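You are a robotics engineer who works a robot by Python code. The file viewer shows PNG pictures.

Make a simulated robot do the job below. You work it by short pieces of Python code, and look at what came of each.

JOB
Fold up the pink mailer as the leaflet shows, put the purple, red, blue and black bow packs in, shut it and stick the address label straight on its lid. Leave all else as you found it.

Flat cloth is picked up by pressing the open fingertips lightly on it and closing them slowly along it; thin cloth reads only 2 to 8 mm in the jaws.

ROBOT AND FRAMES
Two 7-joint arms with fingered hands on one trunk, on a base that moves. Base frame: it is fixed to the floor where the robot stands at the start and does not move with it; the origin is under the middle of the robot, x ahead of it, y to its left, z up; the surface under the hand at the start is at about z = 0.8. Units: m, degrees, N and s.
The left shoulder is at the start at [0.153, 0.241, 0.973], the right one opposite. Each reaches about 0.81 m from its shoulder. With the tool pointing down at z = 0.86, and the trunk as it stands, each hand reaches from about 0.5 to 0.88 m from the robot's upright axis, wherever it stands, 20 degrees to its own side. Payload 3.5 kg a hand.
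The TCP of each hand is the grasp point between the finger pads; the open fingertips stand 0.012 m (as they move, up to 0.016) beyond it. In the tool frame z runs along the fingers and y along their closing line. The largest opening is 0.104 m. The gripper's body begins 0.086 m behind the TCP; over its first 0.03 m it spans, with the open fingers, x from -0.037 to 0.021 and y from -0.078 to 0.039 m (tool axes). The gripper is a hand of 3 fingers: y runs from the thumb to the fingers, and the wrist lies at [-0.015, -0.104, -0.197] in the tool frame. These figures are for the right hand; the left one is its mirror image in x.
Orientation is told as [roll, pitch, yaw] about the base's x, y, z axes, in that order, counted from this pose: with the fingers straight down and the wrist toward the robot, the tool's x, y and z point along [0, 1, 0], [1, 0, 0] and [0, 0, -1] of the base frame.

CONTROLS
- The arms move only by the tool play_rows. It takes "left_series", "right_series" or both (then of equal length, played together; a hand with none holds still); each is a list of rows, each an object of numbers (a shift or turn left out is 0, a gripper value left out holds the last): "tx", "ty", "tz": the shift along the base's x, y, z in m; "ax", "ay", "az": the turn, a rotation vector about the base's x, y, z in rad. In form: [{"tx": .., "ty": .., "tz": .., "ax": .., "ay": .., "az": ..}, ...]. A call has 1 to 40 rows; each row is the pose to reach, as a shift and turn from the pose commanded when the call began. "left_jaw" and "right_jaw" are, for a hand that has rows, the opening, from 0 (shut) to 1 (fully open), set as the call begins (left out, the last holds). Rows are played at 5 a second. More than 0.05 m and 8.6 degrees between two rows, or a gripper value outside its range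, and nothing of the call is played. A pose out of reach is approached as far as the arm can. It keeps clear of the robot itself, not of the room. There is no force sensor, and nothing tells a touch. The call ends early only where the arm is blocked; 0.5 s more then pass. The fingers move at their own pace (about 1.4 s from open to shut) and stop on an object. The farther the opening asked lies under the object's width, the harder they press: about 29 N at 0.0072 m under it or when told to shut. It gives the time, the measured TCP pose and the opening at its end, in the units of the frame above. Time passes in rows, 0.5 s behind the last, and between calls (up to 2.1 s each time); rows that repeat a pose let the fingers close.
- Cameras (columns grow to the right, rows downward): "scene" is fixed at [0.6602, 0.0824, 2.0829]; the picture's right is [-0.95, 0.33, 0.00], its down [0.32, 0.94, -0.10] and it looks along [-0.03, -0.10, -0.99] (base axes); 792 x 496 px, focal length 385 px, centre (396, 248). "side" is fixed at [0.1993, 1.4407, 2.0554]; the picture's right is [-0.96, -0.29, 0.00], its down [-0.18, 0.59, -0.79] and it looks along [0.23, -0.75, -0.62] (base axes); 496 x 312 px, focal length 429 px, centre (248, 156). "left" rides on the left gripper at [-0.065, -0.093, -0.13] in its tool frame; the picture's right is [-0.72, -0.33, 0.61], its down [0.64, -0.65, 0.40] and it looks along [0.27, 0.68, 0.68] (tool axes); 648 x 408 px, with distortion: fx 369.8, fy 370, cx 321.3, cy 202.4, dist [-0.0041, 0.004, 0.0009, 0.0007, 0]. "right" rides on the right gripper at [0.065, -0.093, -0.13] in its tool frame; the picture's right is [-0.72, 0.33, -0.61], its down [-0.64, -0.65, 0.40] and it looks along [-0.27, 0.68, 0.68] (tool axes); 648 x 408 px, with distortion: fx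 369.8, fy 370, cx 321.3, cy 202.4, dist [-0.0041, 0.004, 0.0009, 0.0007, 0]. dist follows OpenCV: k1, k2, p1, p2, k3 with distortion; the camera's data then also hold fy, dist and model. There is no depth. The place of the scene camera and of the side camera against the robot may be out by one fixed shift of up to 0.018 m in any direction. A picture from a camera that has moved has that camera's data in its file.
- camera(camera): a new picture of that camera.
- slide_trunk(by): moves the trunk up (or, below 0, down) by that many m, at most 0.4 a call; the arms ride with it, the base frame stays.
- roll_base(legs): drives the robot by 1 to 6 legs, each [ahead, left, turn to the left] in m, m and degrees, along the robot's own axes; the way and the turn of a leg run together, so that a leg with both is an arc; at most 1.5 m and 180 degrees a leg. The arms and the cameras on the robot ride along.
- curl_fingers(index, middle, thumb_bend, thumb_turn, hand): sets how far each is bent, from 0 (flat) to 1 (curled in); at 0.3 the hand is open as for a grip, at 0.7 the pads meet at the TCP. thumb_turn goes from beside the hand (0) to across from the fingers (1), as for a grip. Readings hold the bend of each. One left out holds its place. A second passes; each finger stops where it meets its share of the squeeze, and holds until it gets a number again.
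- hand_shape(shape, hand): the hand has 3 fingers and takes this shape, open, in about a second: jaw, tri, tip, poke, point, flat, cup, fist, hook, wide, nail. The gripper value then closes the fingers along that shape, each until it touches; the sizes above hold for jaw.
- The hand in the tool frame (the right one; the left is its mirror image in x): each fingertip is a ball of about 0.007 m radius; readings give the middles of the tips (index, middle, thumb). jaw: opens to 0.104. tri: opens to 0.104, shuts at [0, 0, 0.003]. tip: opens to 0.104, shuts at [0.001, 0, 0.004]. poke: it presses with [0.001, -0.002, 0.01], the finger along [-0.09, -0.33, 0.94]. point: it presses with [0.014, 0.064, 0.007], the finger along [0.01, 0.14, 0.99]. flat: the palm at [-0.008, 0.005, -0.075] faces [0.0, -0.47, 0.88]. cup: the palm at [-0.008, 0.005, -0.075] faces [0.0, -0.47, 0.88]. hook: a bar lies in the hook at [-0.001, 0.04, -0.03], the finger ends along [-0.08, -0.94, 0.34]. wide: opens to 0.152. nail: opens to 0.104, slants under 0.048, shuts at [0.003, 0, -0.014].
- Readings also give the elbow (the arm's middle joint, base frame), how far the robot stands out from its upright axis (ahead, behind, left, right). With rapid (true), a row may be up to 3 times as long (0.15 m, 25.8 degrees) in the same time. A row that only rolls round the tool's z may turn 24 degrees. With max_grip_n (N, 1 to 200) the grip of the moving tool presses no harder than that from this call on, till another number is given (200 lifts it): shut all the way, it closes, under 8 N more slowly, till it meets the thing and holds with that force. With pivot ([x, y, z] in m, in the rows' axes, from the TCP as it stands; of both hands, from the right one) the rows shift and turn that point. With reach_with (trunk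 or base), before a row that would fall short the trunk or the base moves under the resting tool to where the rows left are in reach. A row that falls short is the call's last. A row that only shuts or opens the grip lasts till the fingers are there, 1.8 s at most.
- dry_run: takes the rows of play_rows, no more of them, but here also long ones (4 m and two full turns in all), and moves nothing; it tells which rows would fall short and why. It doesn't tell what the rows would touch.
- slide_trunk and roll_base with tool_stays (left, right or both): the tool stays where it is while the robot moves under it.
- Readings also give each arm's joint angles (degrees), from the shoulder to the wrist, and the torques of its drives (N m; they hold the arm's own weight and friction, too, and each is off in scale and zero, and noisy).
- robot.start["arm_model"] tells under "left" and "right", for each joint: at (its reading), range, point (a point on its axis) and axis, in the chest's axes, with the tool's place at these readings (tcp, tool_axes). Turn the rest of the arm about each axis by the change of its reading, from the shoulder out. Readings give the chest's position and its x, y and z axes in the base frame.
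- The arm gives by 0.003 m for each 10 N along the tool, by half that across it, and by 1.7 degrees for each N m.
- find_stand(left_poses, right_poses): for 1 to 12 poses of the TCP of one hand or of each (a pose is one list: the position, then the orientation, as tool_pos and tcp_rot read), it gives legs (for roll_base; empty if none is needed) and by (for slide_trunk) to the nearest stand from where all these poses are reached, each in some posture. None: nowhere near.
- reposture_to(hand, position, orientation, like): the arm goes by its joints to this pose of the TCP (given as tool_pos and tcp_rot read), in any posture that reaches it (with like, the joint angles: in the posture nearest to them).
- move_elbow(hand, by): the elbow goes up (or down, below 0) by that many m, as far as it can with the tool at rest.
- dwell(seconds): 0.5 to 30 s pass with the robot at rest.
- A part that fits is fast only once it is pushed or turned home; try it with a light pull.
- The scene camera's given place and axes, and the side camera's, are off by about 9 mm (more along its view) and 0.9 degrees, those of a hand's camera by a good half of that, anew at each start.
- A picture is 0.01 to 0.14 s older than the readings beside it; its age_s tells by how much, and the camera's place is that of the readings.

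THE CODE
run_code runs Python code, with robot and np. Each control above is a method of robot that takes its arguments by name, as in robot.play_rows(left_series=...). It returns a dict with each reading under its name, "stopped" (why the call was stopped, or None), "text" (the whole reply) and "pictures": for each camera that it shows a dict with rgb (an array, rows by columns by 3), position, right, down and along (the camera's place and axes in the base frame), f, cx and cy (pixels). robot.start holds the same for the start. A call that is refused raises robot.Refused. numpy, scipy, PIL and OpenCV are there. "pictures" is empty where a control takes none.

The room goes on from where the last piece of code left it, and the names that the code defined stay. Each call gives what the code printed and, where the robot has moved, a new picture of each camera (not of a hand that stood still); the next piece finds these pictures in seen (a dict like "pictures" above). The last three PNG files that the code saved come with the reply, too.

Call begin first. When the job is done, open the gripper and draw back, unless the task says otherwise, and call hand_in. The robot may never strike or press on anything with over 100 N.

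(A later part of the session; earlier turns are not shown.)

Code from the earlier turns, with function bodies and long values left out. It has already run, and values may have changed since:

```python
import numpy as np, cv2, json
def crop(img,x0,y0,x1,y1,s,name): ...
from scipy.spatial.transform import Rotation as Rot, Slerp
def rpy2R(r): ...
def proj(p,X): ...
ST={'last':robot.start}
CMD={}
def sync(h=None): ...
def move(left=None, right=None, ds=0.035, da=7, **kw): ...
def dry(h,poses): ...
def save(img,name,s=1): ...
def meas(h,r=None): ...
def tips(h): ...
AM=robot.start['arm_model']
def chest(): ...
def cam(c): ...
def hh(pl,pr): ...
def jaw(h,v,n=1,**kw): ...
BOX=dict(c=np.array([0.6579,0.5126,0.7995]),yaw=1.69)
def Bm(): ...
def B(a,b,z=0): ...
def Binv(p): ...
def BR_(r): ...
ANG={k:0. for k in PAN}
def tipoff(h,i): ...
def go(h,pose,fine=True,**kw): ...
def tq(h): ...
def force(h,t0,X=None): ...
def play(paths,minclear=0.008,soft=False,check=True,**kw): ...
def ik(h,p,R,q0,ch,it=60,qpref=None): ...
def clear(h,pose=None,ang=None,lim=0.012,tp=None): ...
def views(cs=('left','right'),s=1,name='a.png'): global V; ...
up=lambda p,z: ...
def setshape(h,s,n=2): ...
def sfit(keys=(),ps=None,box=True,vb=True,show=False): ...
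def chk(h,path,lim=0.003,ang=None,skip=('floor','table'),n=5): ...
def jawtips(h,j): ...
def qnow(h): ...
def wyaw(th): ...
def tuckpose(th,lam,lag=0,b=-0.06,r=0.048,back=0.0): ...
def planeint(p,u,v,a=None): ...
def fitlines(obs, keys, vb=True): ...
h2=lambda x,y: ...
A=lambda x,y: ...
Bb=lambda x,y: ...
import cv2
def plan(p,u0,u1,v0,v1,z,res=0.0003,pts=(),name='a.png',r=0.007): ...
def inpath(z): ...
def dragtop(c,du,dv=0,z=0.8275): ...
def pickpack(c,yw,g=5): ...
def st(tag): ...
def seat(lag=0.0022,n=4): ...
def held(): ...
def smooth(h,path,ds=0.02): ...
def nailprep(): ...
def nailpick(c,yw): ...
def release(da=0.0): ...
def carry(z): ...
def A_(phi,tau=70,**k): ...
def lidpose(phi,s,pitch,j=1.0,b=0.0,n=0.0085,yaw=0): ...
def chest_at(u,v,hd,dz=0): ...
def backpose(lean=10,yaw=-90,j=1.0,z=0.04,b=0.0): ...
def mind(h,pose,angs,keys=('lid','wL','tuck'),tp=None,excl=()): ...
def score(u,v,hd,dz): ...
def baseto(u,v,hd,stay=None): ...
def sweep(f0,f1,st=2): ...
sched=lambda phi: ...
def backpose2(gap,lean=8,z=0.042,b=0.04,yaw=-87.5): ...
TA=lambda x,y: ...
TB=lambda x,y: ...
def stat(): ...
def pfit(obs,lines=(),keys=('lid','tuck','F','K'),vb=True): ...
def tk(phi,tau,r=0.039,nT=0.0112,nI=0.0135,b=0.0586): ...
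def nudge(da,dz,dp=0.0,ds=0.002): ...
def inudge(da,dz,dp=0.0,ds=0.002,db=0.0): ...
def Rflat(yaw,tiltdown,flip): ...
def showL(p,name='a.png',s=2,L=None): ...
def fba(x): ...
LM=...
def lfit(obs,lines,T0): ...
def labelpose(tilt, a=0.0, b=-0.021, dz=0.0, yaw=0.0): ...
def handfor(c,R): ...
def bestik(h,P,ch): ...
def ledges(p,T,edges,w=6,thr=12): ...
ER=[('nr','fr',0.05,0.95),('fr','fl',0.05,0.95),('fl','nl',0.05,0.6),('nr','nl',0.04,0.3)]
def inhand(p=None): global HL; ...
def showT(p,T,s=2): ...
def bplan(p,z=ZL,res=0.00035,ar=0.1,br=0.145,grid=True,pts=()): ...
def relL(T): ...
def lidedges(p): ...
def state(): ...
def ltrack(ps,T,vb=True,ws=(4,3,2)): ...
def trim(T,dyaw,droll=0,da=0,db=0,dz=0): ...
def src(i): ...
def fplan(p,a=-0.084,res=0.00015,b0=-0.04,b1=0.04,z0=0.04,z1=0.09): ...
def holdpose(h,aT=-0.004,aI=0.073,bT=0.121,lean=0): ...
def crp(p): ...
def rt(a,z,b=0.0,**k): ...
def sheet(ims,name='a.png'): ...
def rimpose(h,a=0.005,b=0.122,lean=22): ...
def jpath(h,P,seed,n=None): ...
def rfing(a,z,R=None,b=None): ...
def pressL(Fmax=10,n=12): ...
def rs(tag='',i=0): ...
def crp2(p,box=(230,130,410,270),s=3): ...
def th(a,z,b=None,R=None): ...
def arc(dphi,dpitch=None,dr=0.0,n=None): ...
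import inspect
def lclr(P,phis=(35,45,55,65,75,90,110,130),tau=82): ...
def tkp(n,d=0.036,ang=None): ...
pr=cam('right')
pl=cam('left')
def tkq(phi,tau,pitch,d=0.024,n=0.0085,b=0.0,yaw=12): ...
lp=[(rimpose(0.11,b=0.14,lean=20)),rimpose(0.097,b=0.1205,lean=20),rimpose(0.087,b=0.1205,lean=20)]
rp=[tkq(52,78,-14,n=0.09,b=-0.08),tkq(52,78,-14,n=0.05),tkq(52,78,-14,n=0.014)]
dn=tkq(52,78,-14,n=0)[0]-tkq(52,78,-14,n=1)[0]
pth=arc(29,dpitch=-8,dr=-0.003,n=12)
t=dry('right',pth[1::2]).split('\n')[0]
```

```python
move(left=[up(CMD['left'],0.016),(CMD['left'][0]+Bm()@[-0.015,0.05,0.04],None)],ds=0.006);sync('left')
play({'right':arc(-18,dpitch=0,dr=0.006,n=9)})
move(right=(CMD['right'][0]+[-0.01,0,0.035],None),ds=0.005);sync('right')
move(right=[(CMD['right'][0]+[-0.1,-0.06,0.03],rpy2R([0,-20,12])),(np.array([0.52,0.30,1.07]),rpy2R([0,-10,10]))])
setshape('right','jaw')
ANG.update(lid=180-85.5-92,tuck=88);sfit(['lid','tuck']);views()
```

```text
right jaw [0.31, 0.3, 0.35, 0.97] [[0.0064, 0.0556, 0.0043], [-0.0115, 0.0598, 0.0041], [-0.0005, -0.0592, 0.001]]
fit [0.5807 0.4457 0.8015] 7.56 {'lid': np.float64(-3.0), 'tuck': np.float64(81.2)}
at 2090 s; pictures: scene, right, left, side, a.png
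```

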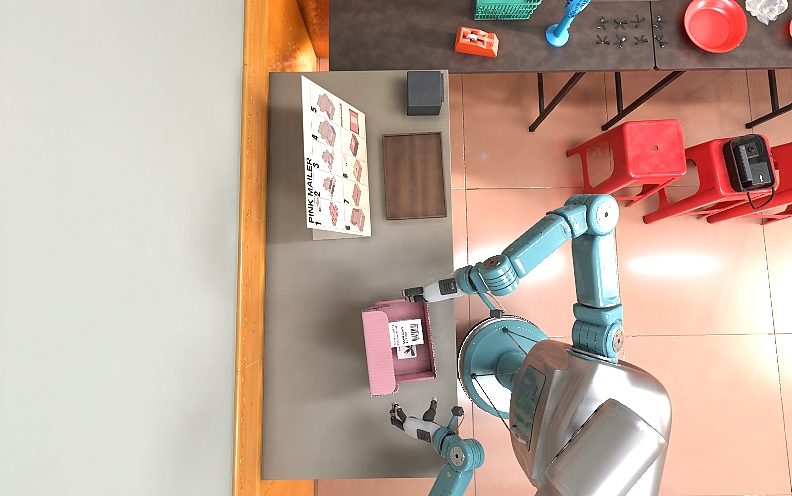

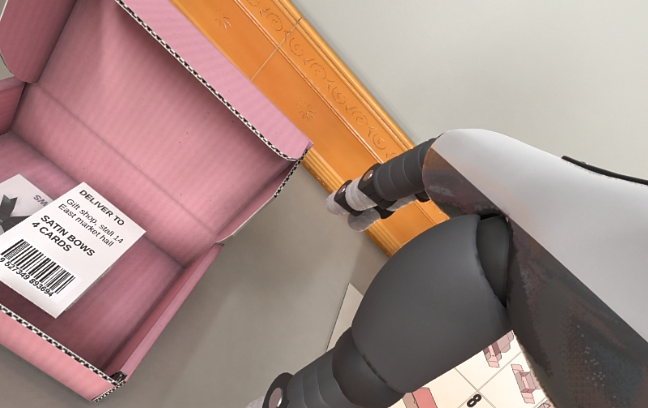

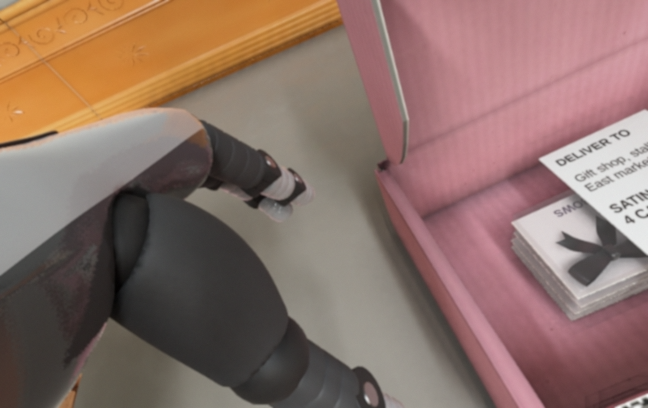

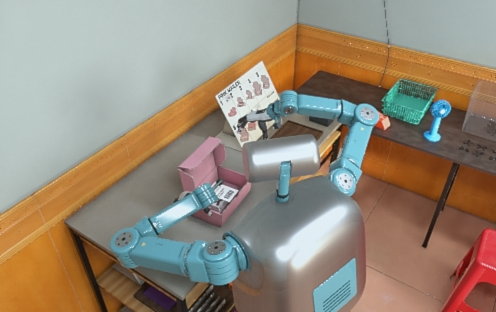

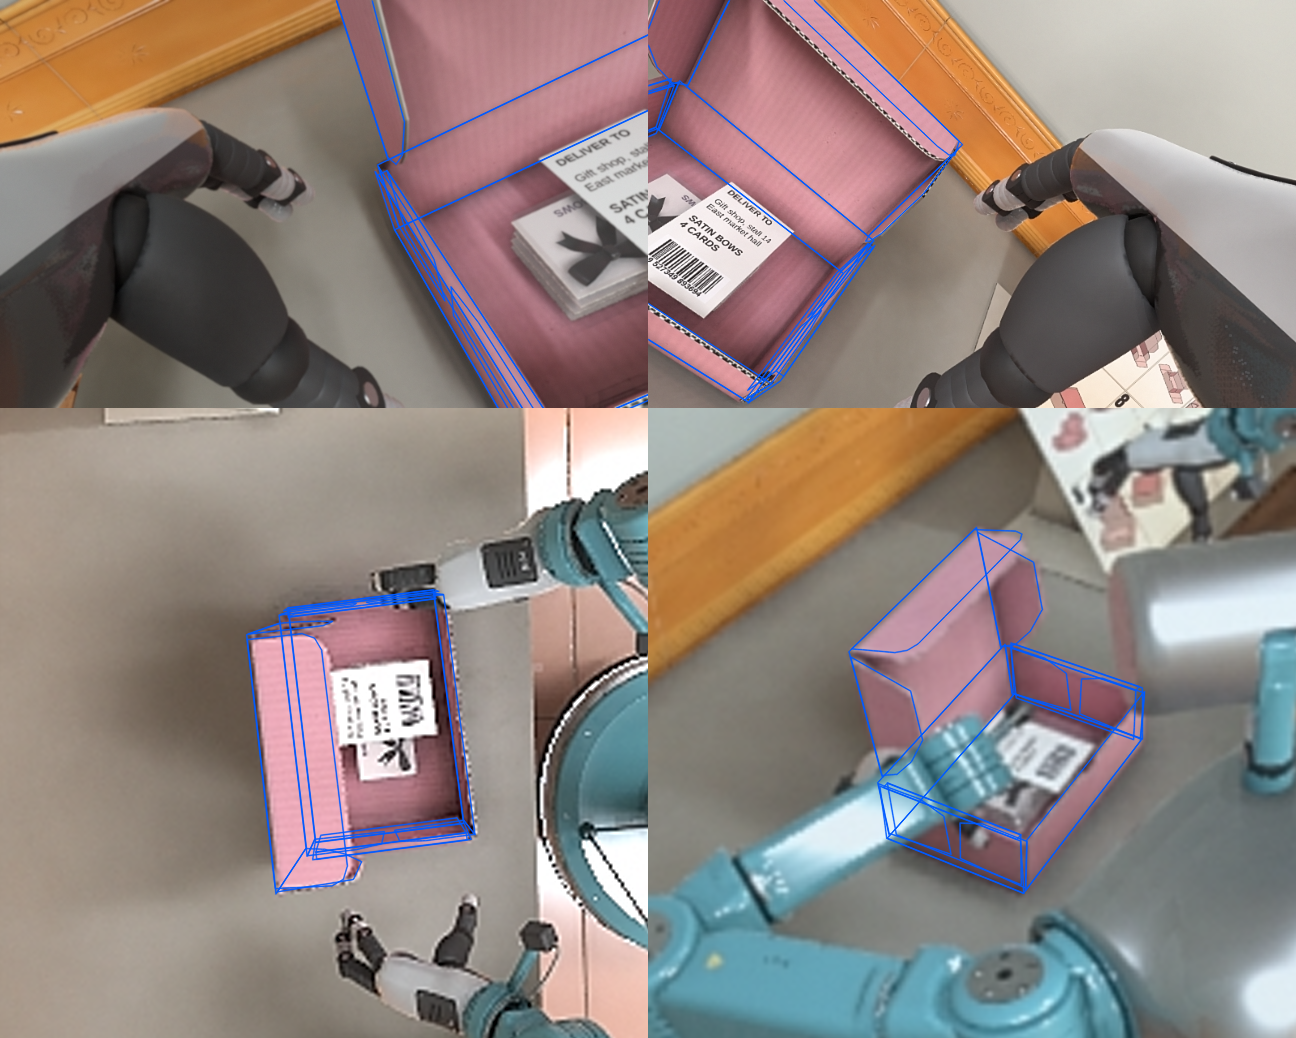

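```python
print(LM,ER);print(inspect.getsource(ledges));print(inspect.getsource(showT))
pr=cam('right');pl=cam('left')
save(np.hstack([bplan(pr,z=0.044),bplan(pl,z=0.044)]),'c.png')
crop(pr['rgb'],0,150,200,350,5,'b.png')
```

```text
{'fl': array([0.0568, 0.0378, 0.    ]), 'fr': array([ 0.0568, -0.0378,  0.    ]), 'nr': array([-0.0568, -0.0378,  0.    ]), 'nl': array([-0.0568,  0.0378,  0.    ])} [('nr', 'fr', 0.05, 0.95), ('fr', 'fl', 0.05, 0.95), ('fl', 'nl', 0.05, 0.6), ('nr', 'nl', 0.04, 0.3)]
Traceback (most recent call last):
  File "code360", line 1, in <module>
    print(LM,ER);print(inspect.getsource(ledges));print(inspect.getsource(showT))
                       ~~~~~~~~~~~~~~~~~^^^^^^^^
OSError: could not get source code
at 2090 s; pictures: none, as the robot has not moved
```

```python
pr=cam('right');pl=cam('left')
T0=(B(-0.002,-0.013,0.044),Bm())
EA=[('nr','fr',0.05,0.95),('fr','fl',0.05,0.95),('fl','nl',0.05,0.6),('nr','nl',0.04,0.6)]
EL=[('fl','fr',0.05,0.9),('fl','nl',0.05,0.5)]
def lrep(T): print('label box',Binv(T[0]).round(4),Rot.from_matrix(Bm().T@T[1]).as_euler('xyz',degrees=True).round(2))
T1,ln=ltrack([(pr,EA)],T0,ws=(8,5,3,2));lrep(T1)
T2,ln=ltrack([(pr,EA),(pl,EL)],T1,ws=(8,5,3,2));lrep(T2)
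save(np.hstack([bplan(pr,z=0.044),bplan(pl,z=0.044)]),'c.png')
crop(pr['rgb'],0,150,200,350,5,'b.png')
```

```text
label n 56 rms 0.07
label box [-0.0057 -0.014   0.0453] [ 0.48  0.24 -0.4 ]
label n 84 rms 0.15
label box [-0.0053 -0.0139  0.0446] [ 0.45 -0.14 -0.31]
at 2092 s; pictures: c.png, b.png
```

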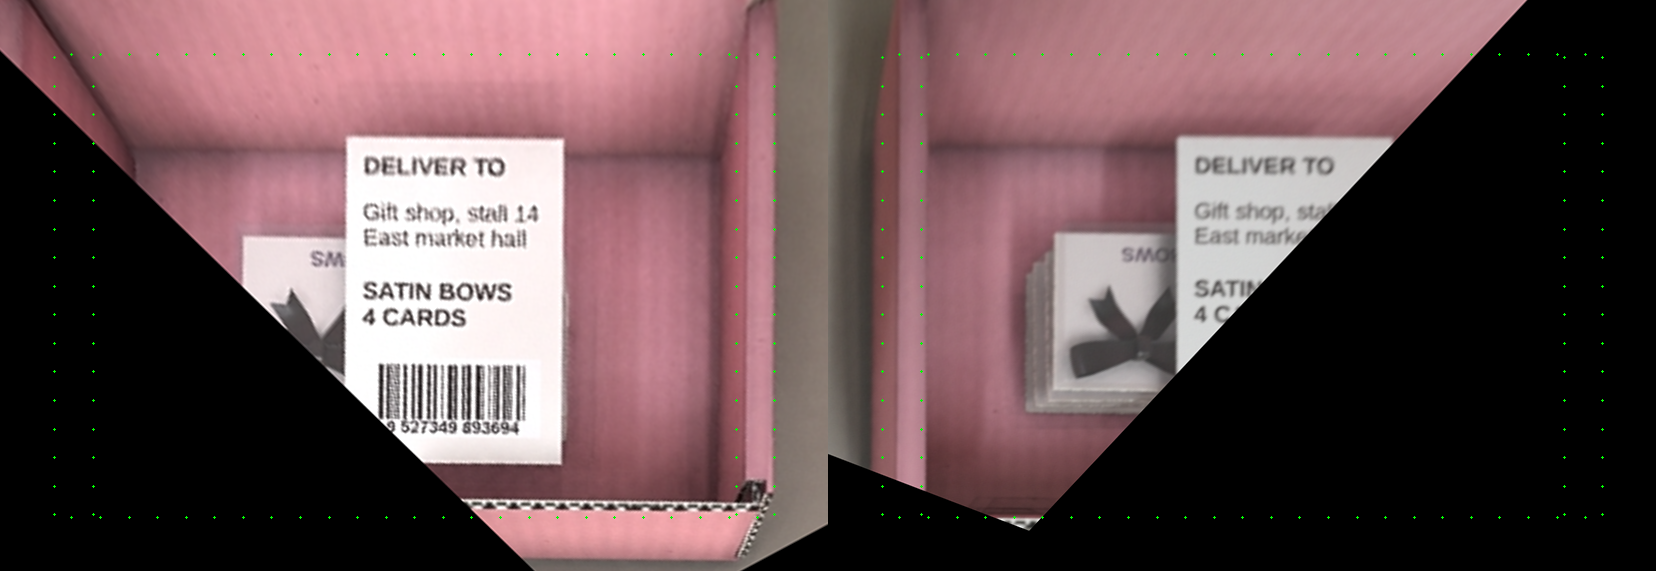

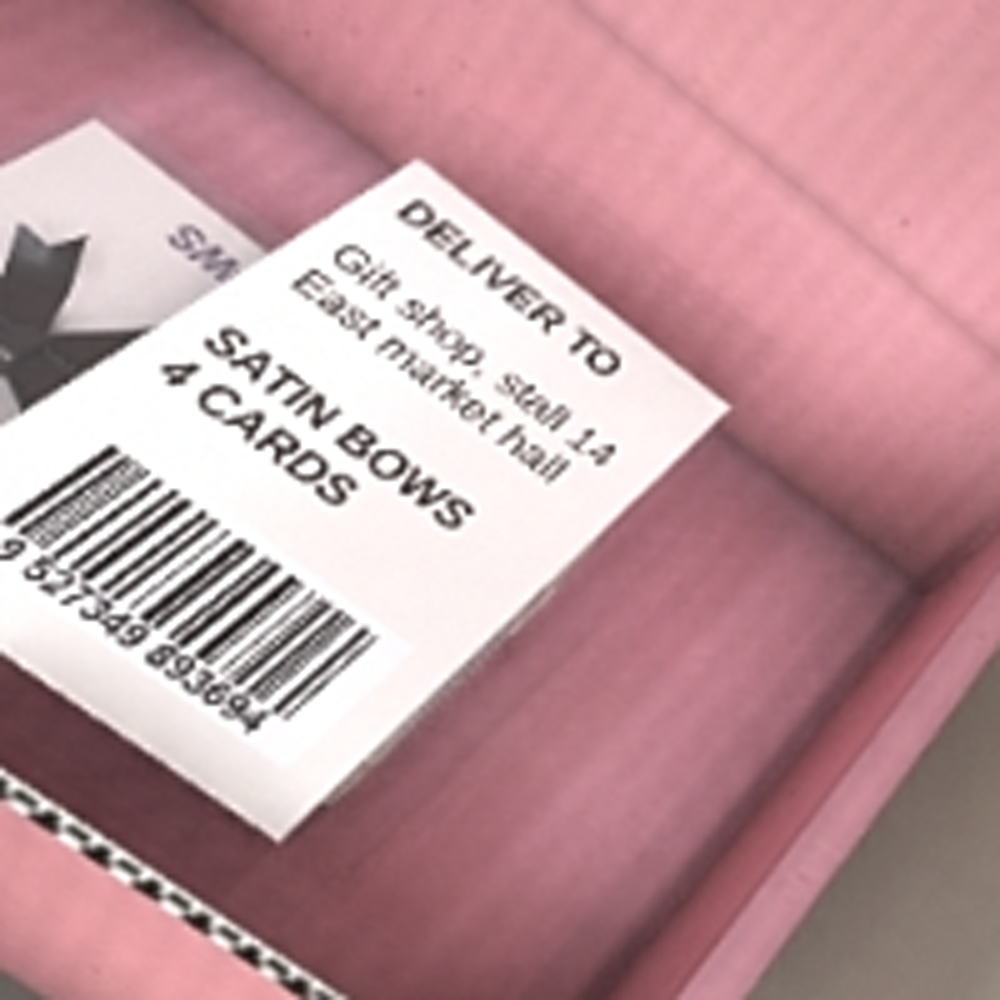

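```python
TL_=(B(-0.0055,-0.014,0.045),T2[1])
Rg=BR_([0,0,-90.3])
def lg(dz=0.0,a=-0.048,b=-0.014,R=None):
    R=Rg if R is None else R
    return (B(a,b,0.0435+dz)-R@np.array([0,0,0.0035]),R)
setshape('left','jaw')
tpj=jawtips('left',0.87)
print(clear('left',lg(),None,0.02,tp=tpj))
lp=[(B(-0.05,0.19,0.17),BR_([0,-10,-45])),(B(-0.06,0.08,0.15),Rg),lg(0.07),lg(0.0)]
print(chk('left',lp,lim=0.01),[round(hh(q,CMD['right']),3) for q in lp])
q=qnow('left');rg=np.array(AM['left']['range'])
for P in lp:
    q,e=ik('left',*P,q,chest(),it=40);print(q.round(0),round(e,1),np.minimum(q-rg[:,0],rg[:,1]-q).min().round(0))
print(rg.tolist())
```

```text
left jaw [0.31, 0.3, 0.35, 0.97] [[-0.0062, 0.0568, 0.0027], [0.011, 0.0583, 0.0037], [-0.0008, -0.0592, 0.0018]]
['F-idx11 19']
left contacts {} | every row is in reach
True [np.float64(0.265), np.float64(0.162), np.float64(0.088), np.float64(0.14)]
[ 96.  38. -68. 141.  57. -94.  73.] 11.7 3.0
[ 95.  25. -72. 111.  78. -71.  18.] 0.0 33.0
[ 96.   9. -78.  89.  75. -64.  13.] 0.0 32.0
[ 89.   9. -82.  88.  69. -59.  12.] 0.0 32.0
[[-66.0, 170.0], [-23.0, 147.0], [-147.0, 147.0], [2.0, 144.0], [-164.0, 164.0], [-115.0, 115.0], [-172.0, 172.0]]
at 2097 s; pictures: scene, side
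```

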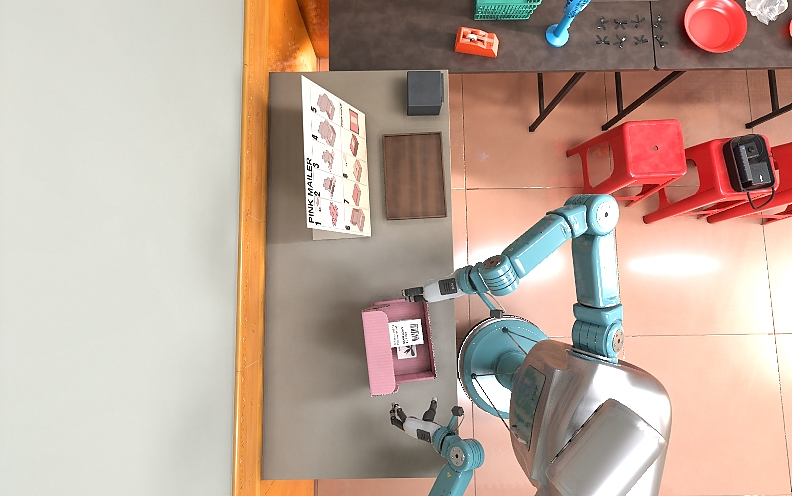

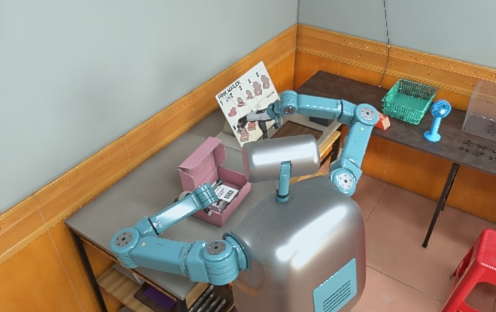

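```python
lp=[(B(-0.045,0.15,0.125),BR_([-10,0,-25])),(B(-0.05,0.10,0.125),BR_([0,0,-60])),(B(-0.055,0.04,0.125),Rg),lg(0.07),lg(0.025)]
ok=chk('left',lp,lim=0.012)
q=qnow('left')
for P in lp:
    q,e=ik('left',*P,q,chest(),it=40);print(q.round(0),round(e,1))
if ok:
    move(left=lp[:4],left_jaw=0.9);go('left',lp[4],ds=0.015)
    print([Binv(t).round(4) for t in tips('left')],ST['last']['left_fingertips'])
    views()
```

```text
left contacts {} | every row is in reach
[106.  32. -89. 134.  56. -88. 103.] 0.0
[107.  27. -90. 122.  62. -71.  63.] 0.0
[101.  19. -83. 103.  79. -61.  18.] 0.0
[100.   9. -83.  89.  78. -61.  13.] 0.0
[ 94.   9. -84.  89.  73. -58.  13.] 0.0
[array([-0.0549, -0.0658,  0.0685]), array([-0.0372, -0.0666,  0.0681]), array([-0.048 ,  0.0411,  0.0697])] [[-0.0063, 0.0523, 0.0039], [0.0114, 0.053, 0.0043], [-0.0002, -0.0546, 0.0025]]
at 2105 s; pictures: scene, left, side, a.png
```

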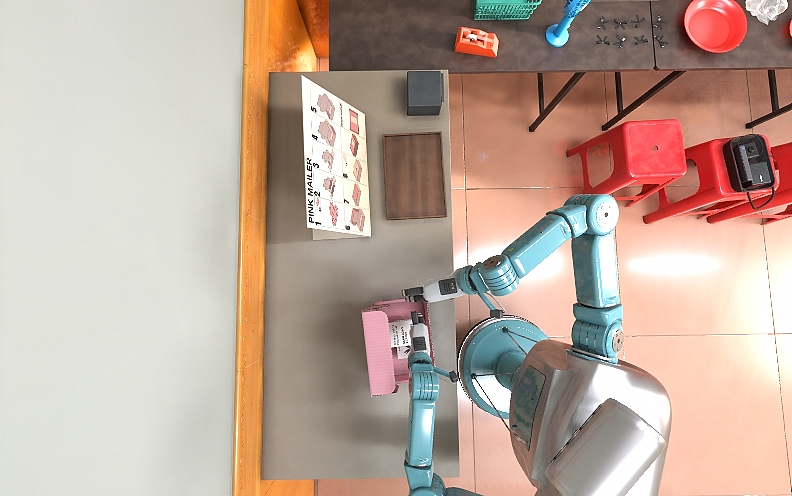

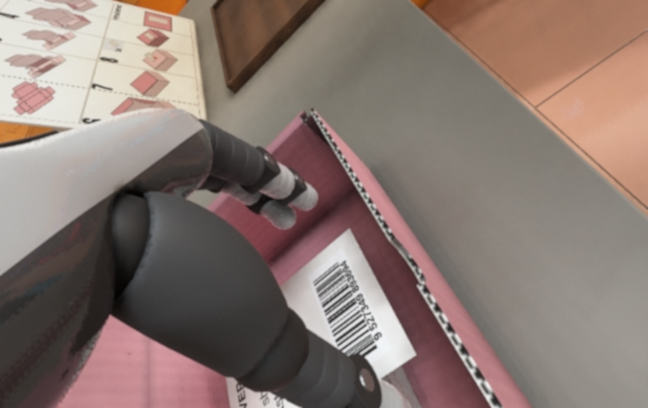

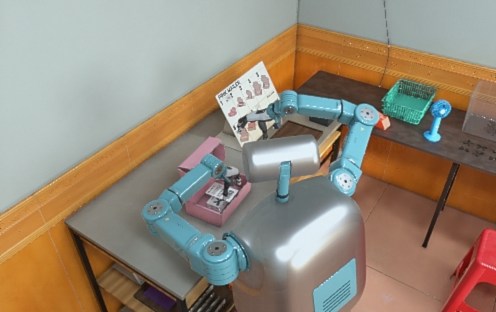

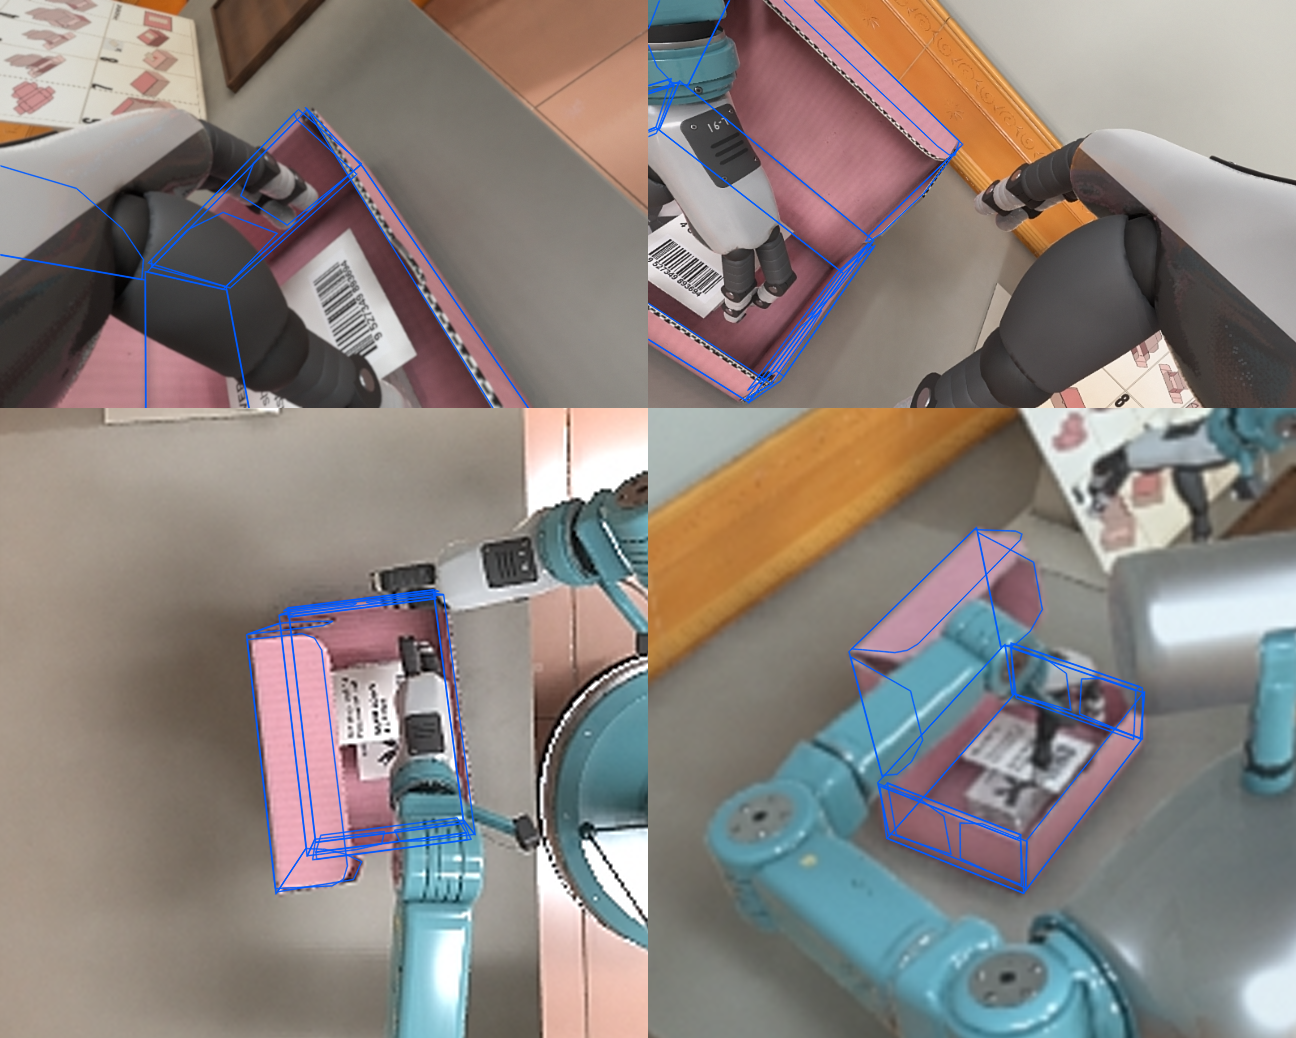

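```python
PV=(B(0.06,-0.23,0.16),BR_([0,-5,55]))
rp=[(B(-0.02,-0.22,0.24),BR_([0,-8,25])),PV]
if chk('right',rp,lim=0.02): move(right=rp)
pl=cam('left');pr=cam('right')
EL2=[('nr','nl',0.05,0.95),('nr','fr',0.03,0.33),('nl','fl',0.01,0.1)]
T3,ln=ltrack([(pl,EL2)],TL_,ws=(8,5,3,2));lrep(T3)
save(np.hstack([bplan(pl,z=0.045,pts=[Binv(t)[:2] for t in tips('left')]),bplan(pr,z=0.045,pts=[Binv(t)[:2] for t in tips('left')])]),'c.png');save(pr['rgb'],'b.png',2)
```

```text
right contacts {} | right hand would fall short: row 2 (row 2: the arm is stretched; short by 0.016 m and 4.0 degrees; the last pose is in reach with the trunk moved by -0.1 m; with reach_with the robot looks for a place from which the rows are in re
label n 42 rms 0.08
label box [-0.0037 -0.0155  0.037 ] [-2.22  1.67 -1.29]
at 2108 s; pictures: scene, side, c.png, b.png
```

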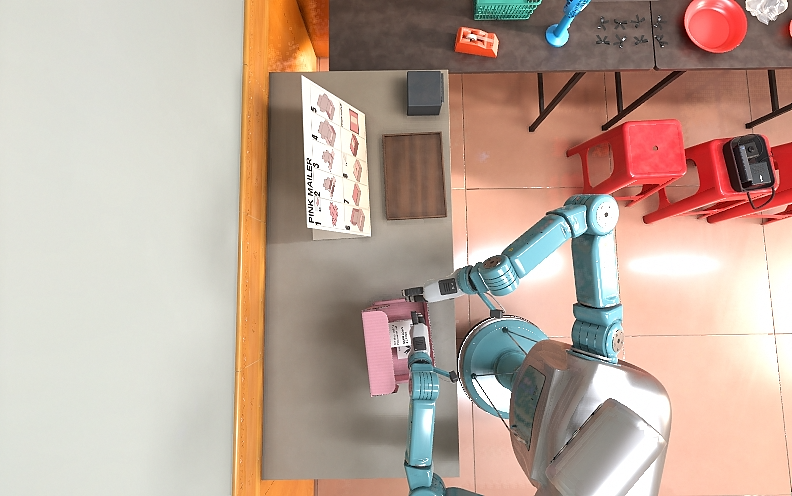

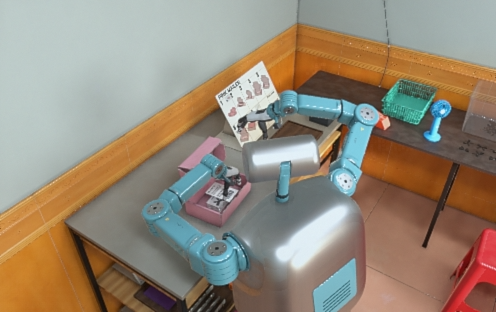

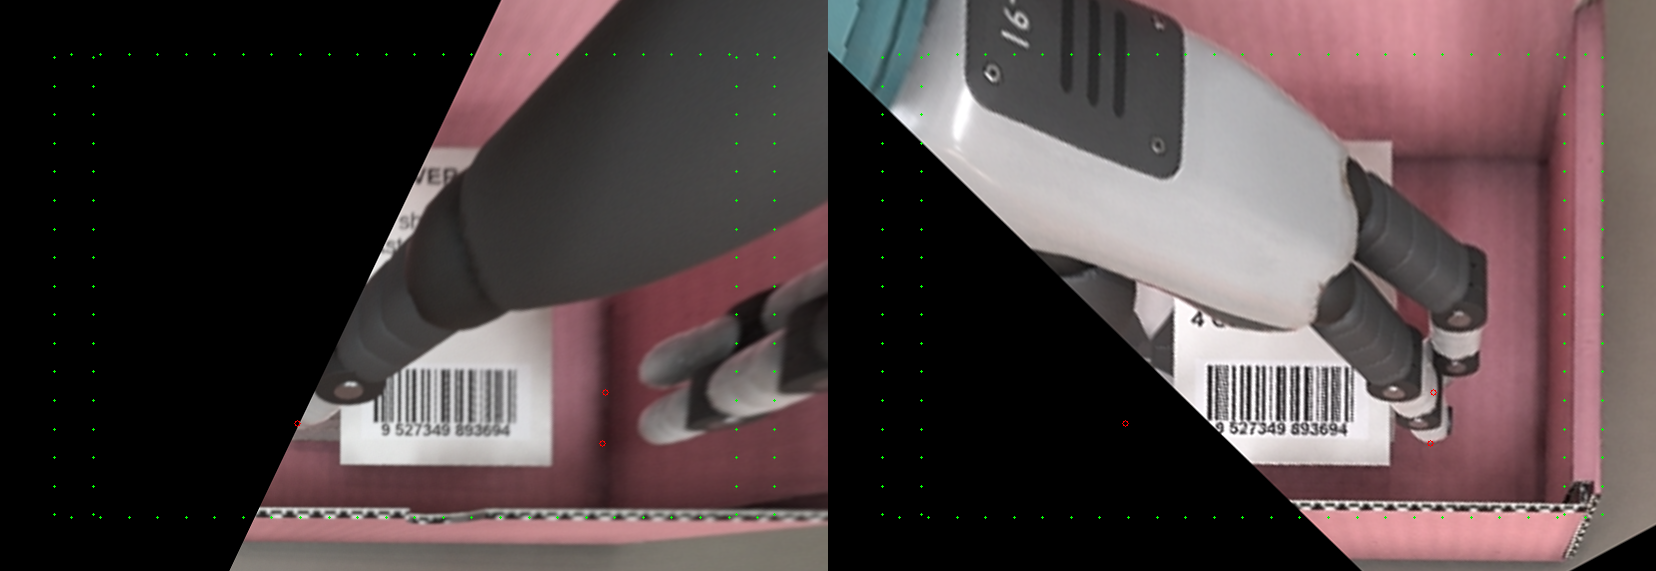

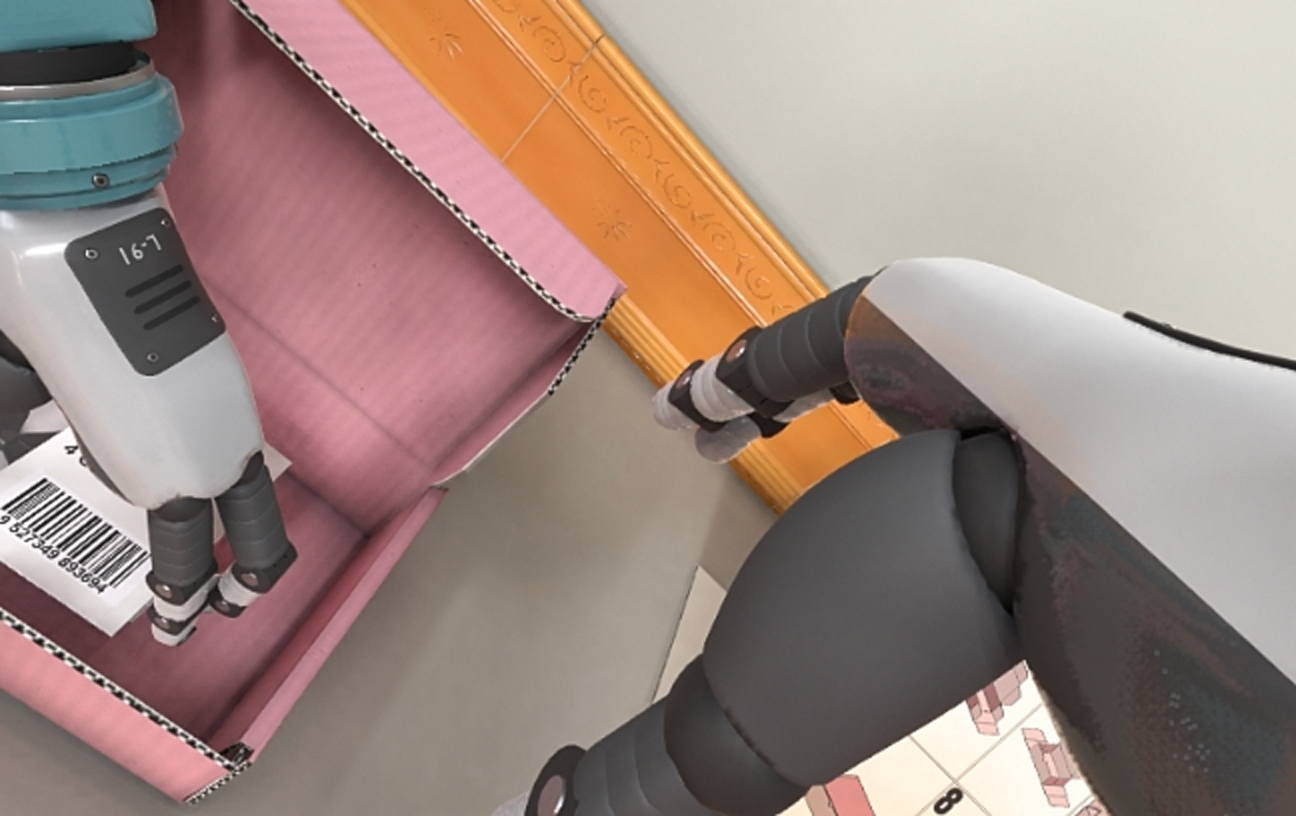

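```python
PV=(B(0.01,-0.22,0.17),BR_([0,-12,40]))
rp=[(B(-0.02,-0.22,0.24),BR_([0,-10,25])),PV]
if chk('right',rp,lim=0.02): move(right=rp)
qL0=tq('left')
go('left',lg(-0.0025,a=-0.0485,b=-0.0135),ds=0.004)
print([Binv(t).round(4) for t in tips('left')],force('left',qL0).round(1))
pl=cam('left');pr=cam('right')
save(np.vstack([cv2.resize(pl['rgb'][150:,180:500],None,fx=3,fy=3,interpolation=cv2.INTER_CUBIC)]),'c.png');save(pr['rgb'],'b.png',2)
```

```text
right contacts {} | every row is in reach
[array([-0.0542, -0.0661,  0.0406]), array([-0.0365, -0.0667,  0.0401]), array([-0.0483,  0.0408,  0.0422])] [-0.1  0.2  0.3]
at 2114 s; pictures: scene, right, left, side, c.png, b.png
```

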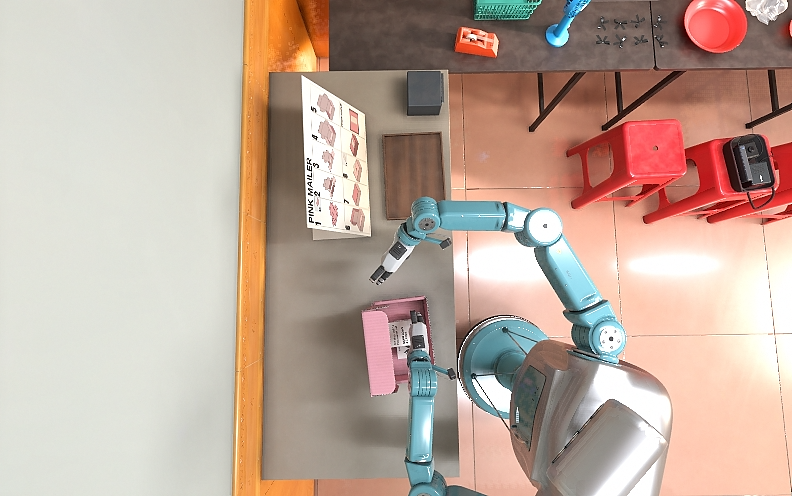

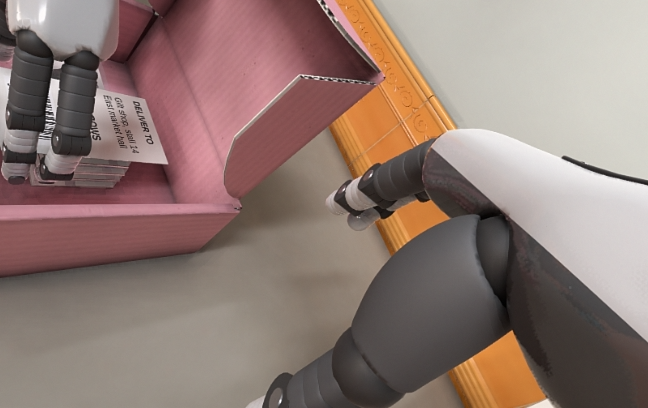

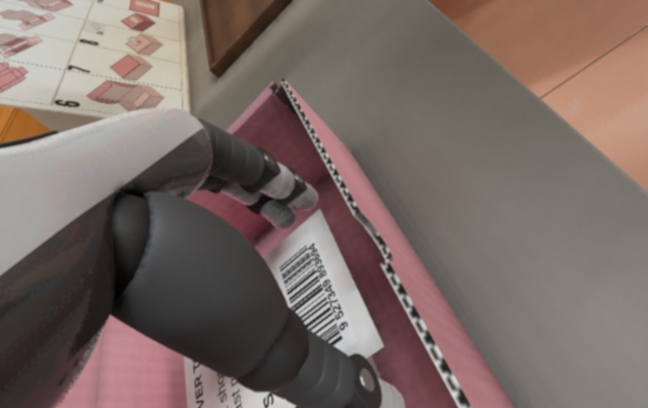

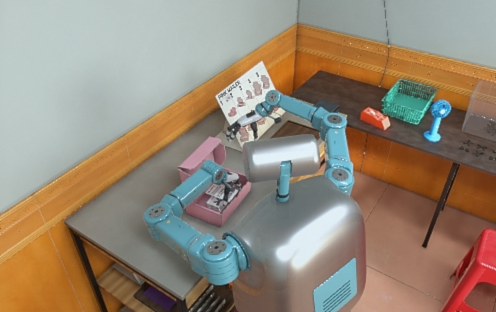

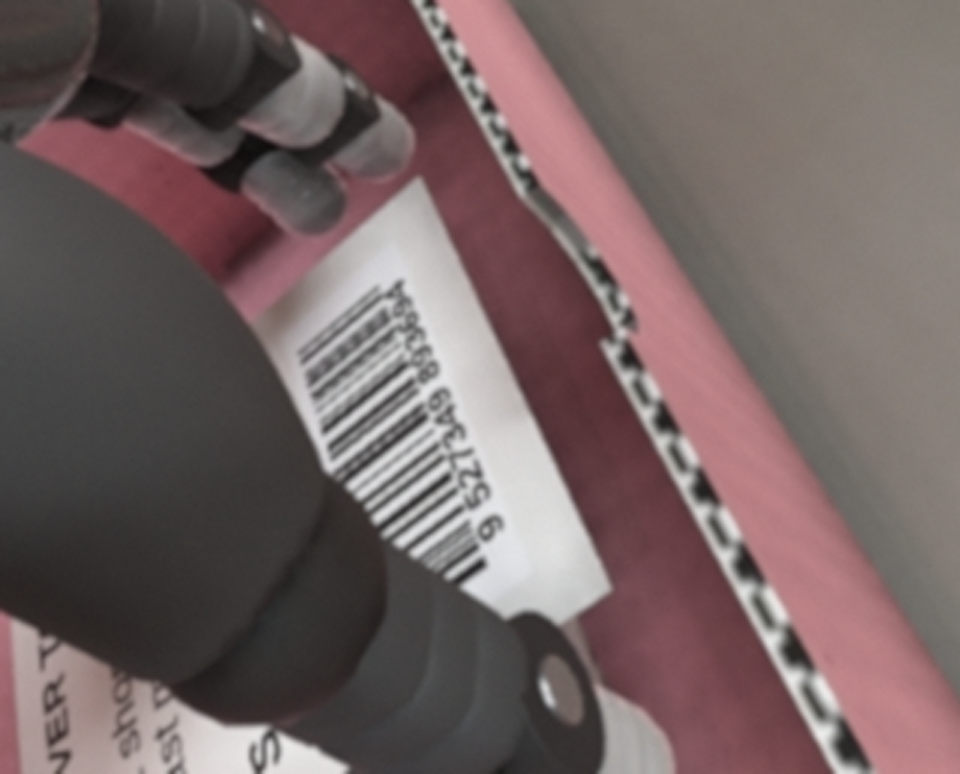

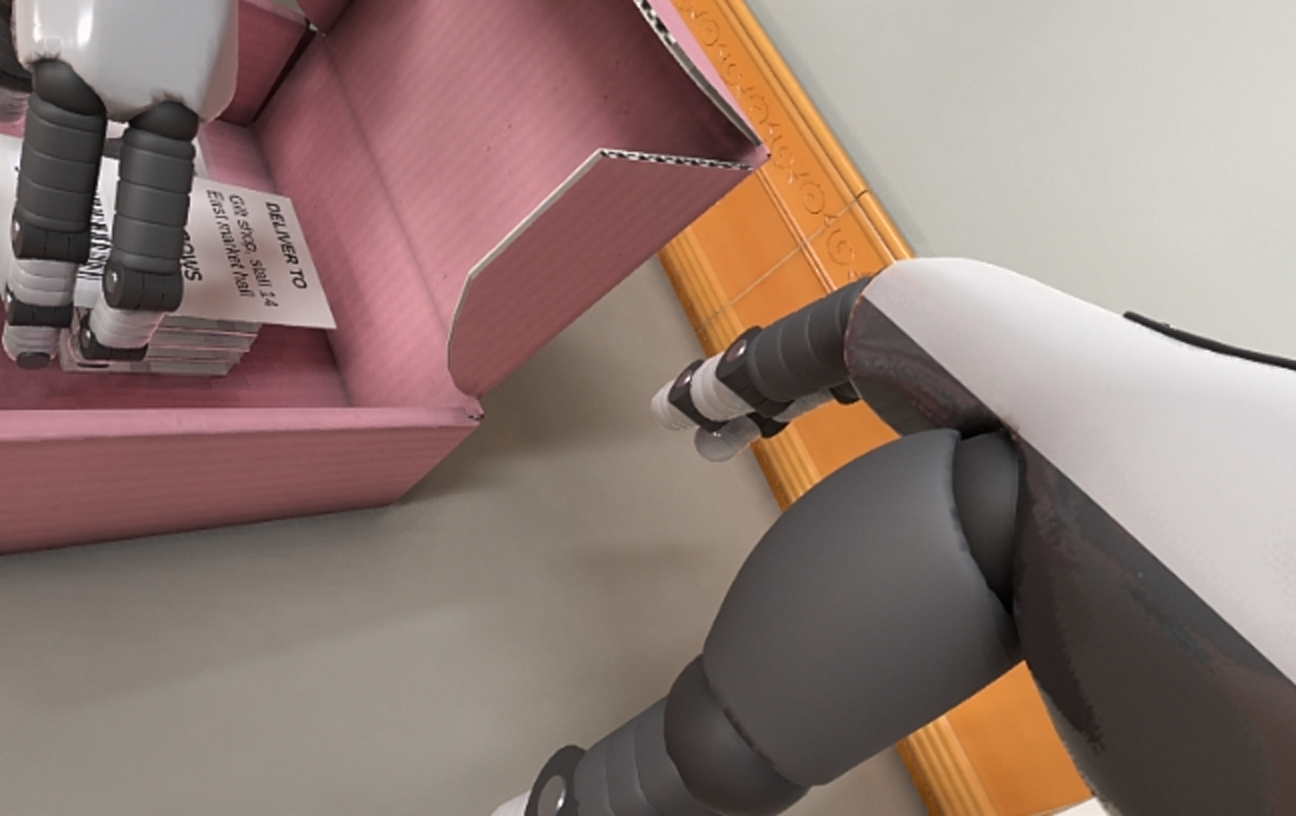

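```python
ph,Rh=meas('left')
EL2=[('nr','nl',0.05,0.95),('nr','fr',0.03,0.3),('nl','fl',0.01,0.07),('fl','fr',0.1,0.5)]
ER2=[('nr','fr',0.55,0.97),('fr','fl',0.05,0.95),('fl','nl',0.03,0.25)]
T3,ln=ltrack([(pl,EL2)],TL_,ws=(8,5,3,2));lrep(T3)
T4,ln=ltrack([(pr,ER2)],TL_,ws=(8,5,3,2));lrep(T4)
T5,ln=ltrack([(pl,EL2),(pr,ER2)],TL_,ws=(8,5,3,2));lrep(T5)
def ov(p,T,box,s,h='left'):
    im=np.ascontiguousarray(cv2.resize(p['rgb'][box[1]:box[3],box[0]:box[2]],None,fx=s,fy=s,interpolation=cv2.INTER_CUBIC))
    f=lambda X:((proj(p,X)-box[:2]+0.5)*s-0.5)
    cv2.polylines(im,[f(np.array([T[0]+T[1]@LM[k] for k in ('fl','fr','nr','nl')])).round().astype(np.int32)],True,(0,255,0),1)
    for t in tips(h):
        d=(t-p['position'])@np.array(p['along']);cv2.circle(im,tuple(f(t)[0].round().astype(int)),int(0.007/d*p['f']*s),(255,255,0),1)
    return im
save(np.hstack([ov(pl,T5,(220,170,420,408),4),ov(pr,T5,(0,20,200,258),4)]),'b.png')
```

```text
label n 24 rms 0.04
label box [-0.0256 -0.0137  0.0256] [-33.88  28.44 -31.9 ]
label n 39 rms 0.08
label box [-0.008  -0.0204  0.0507] [-0.77 -0.51 -1.25]
label n 67 rms 0.40
label box [-0.0044 -0.0143  0.0412] [-0.95 -5.59 -0.87]
at 2114 s; pictures: b.png
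```

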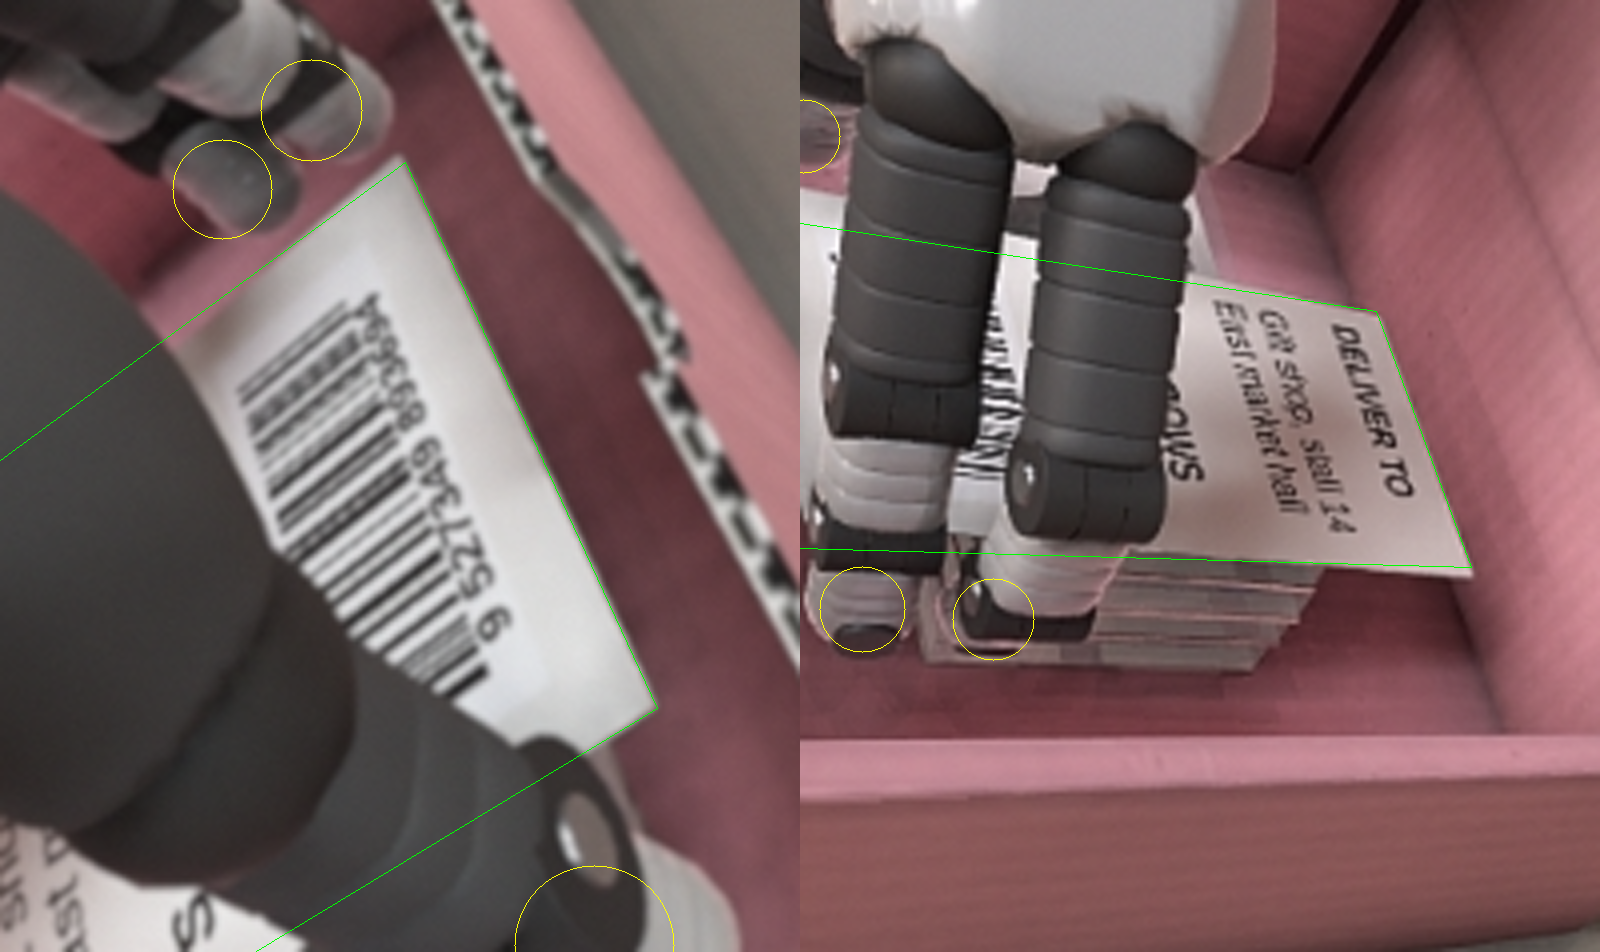

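```python
move(left=up(CMD['left'],0.0018))
r=jaw('left',0.55,n=10,max_grip_n=2.5)
print(ST['last']['left_fingertips'],ST['last']['left_bend'],[l for l in r['text'].split('\n') if 'left' in l and ('open' in l or 'grip' in l)])
print([Binv(t).round(4) for t in tips('left')])
pl=cam('left');pr=cam('right')
save(np.hstack([ov(pl,TL_,(220,170,420,408),4),ov(pr,TL_,(0,20,200,258),4)]),'b.png')
```

```text
[[-0.0053, 0.0354, 0.0047], [0.0102, 0.0357, 0.0042], [0.0004, -0.0359, 0.0024]] [0.48, 0.48, 0.47, 0.99] []
[array([-0.0536, -0.0493,  0.0396]), array([-0.0381, -0.0495,  0.04  ]), array([-0.0481,  0.0221,  0.042 ])]
at 2119 s; pictures: scene, left, side, b.png
```

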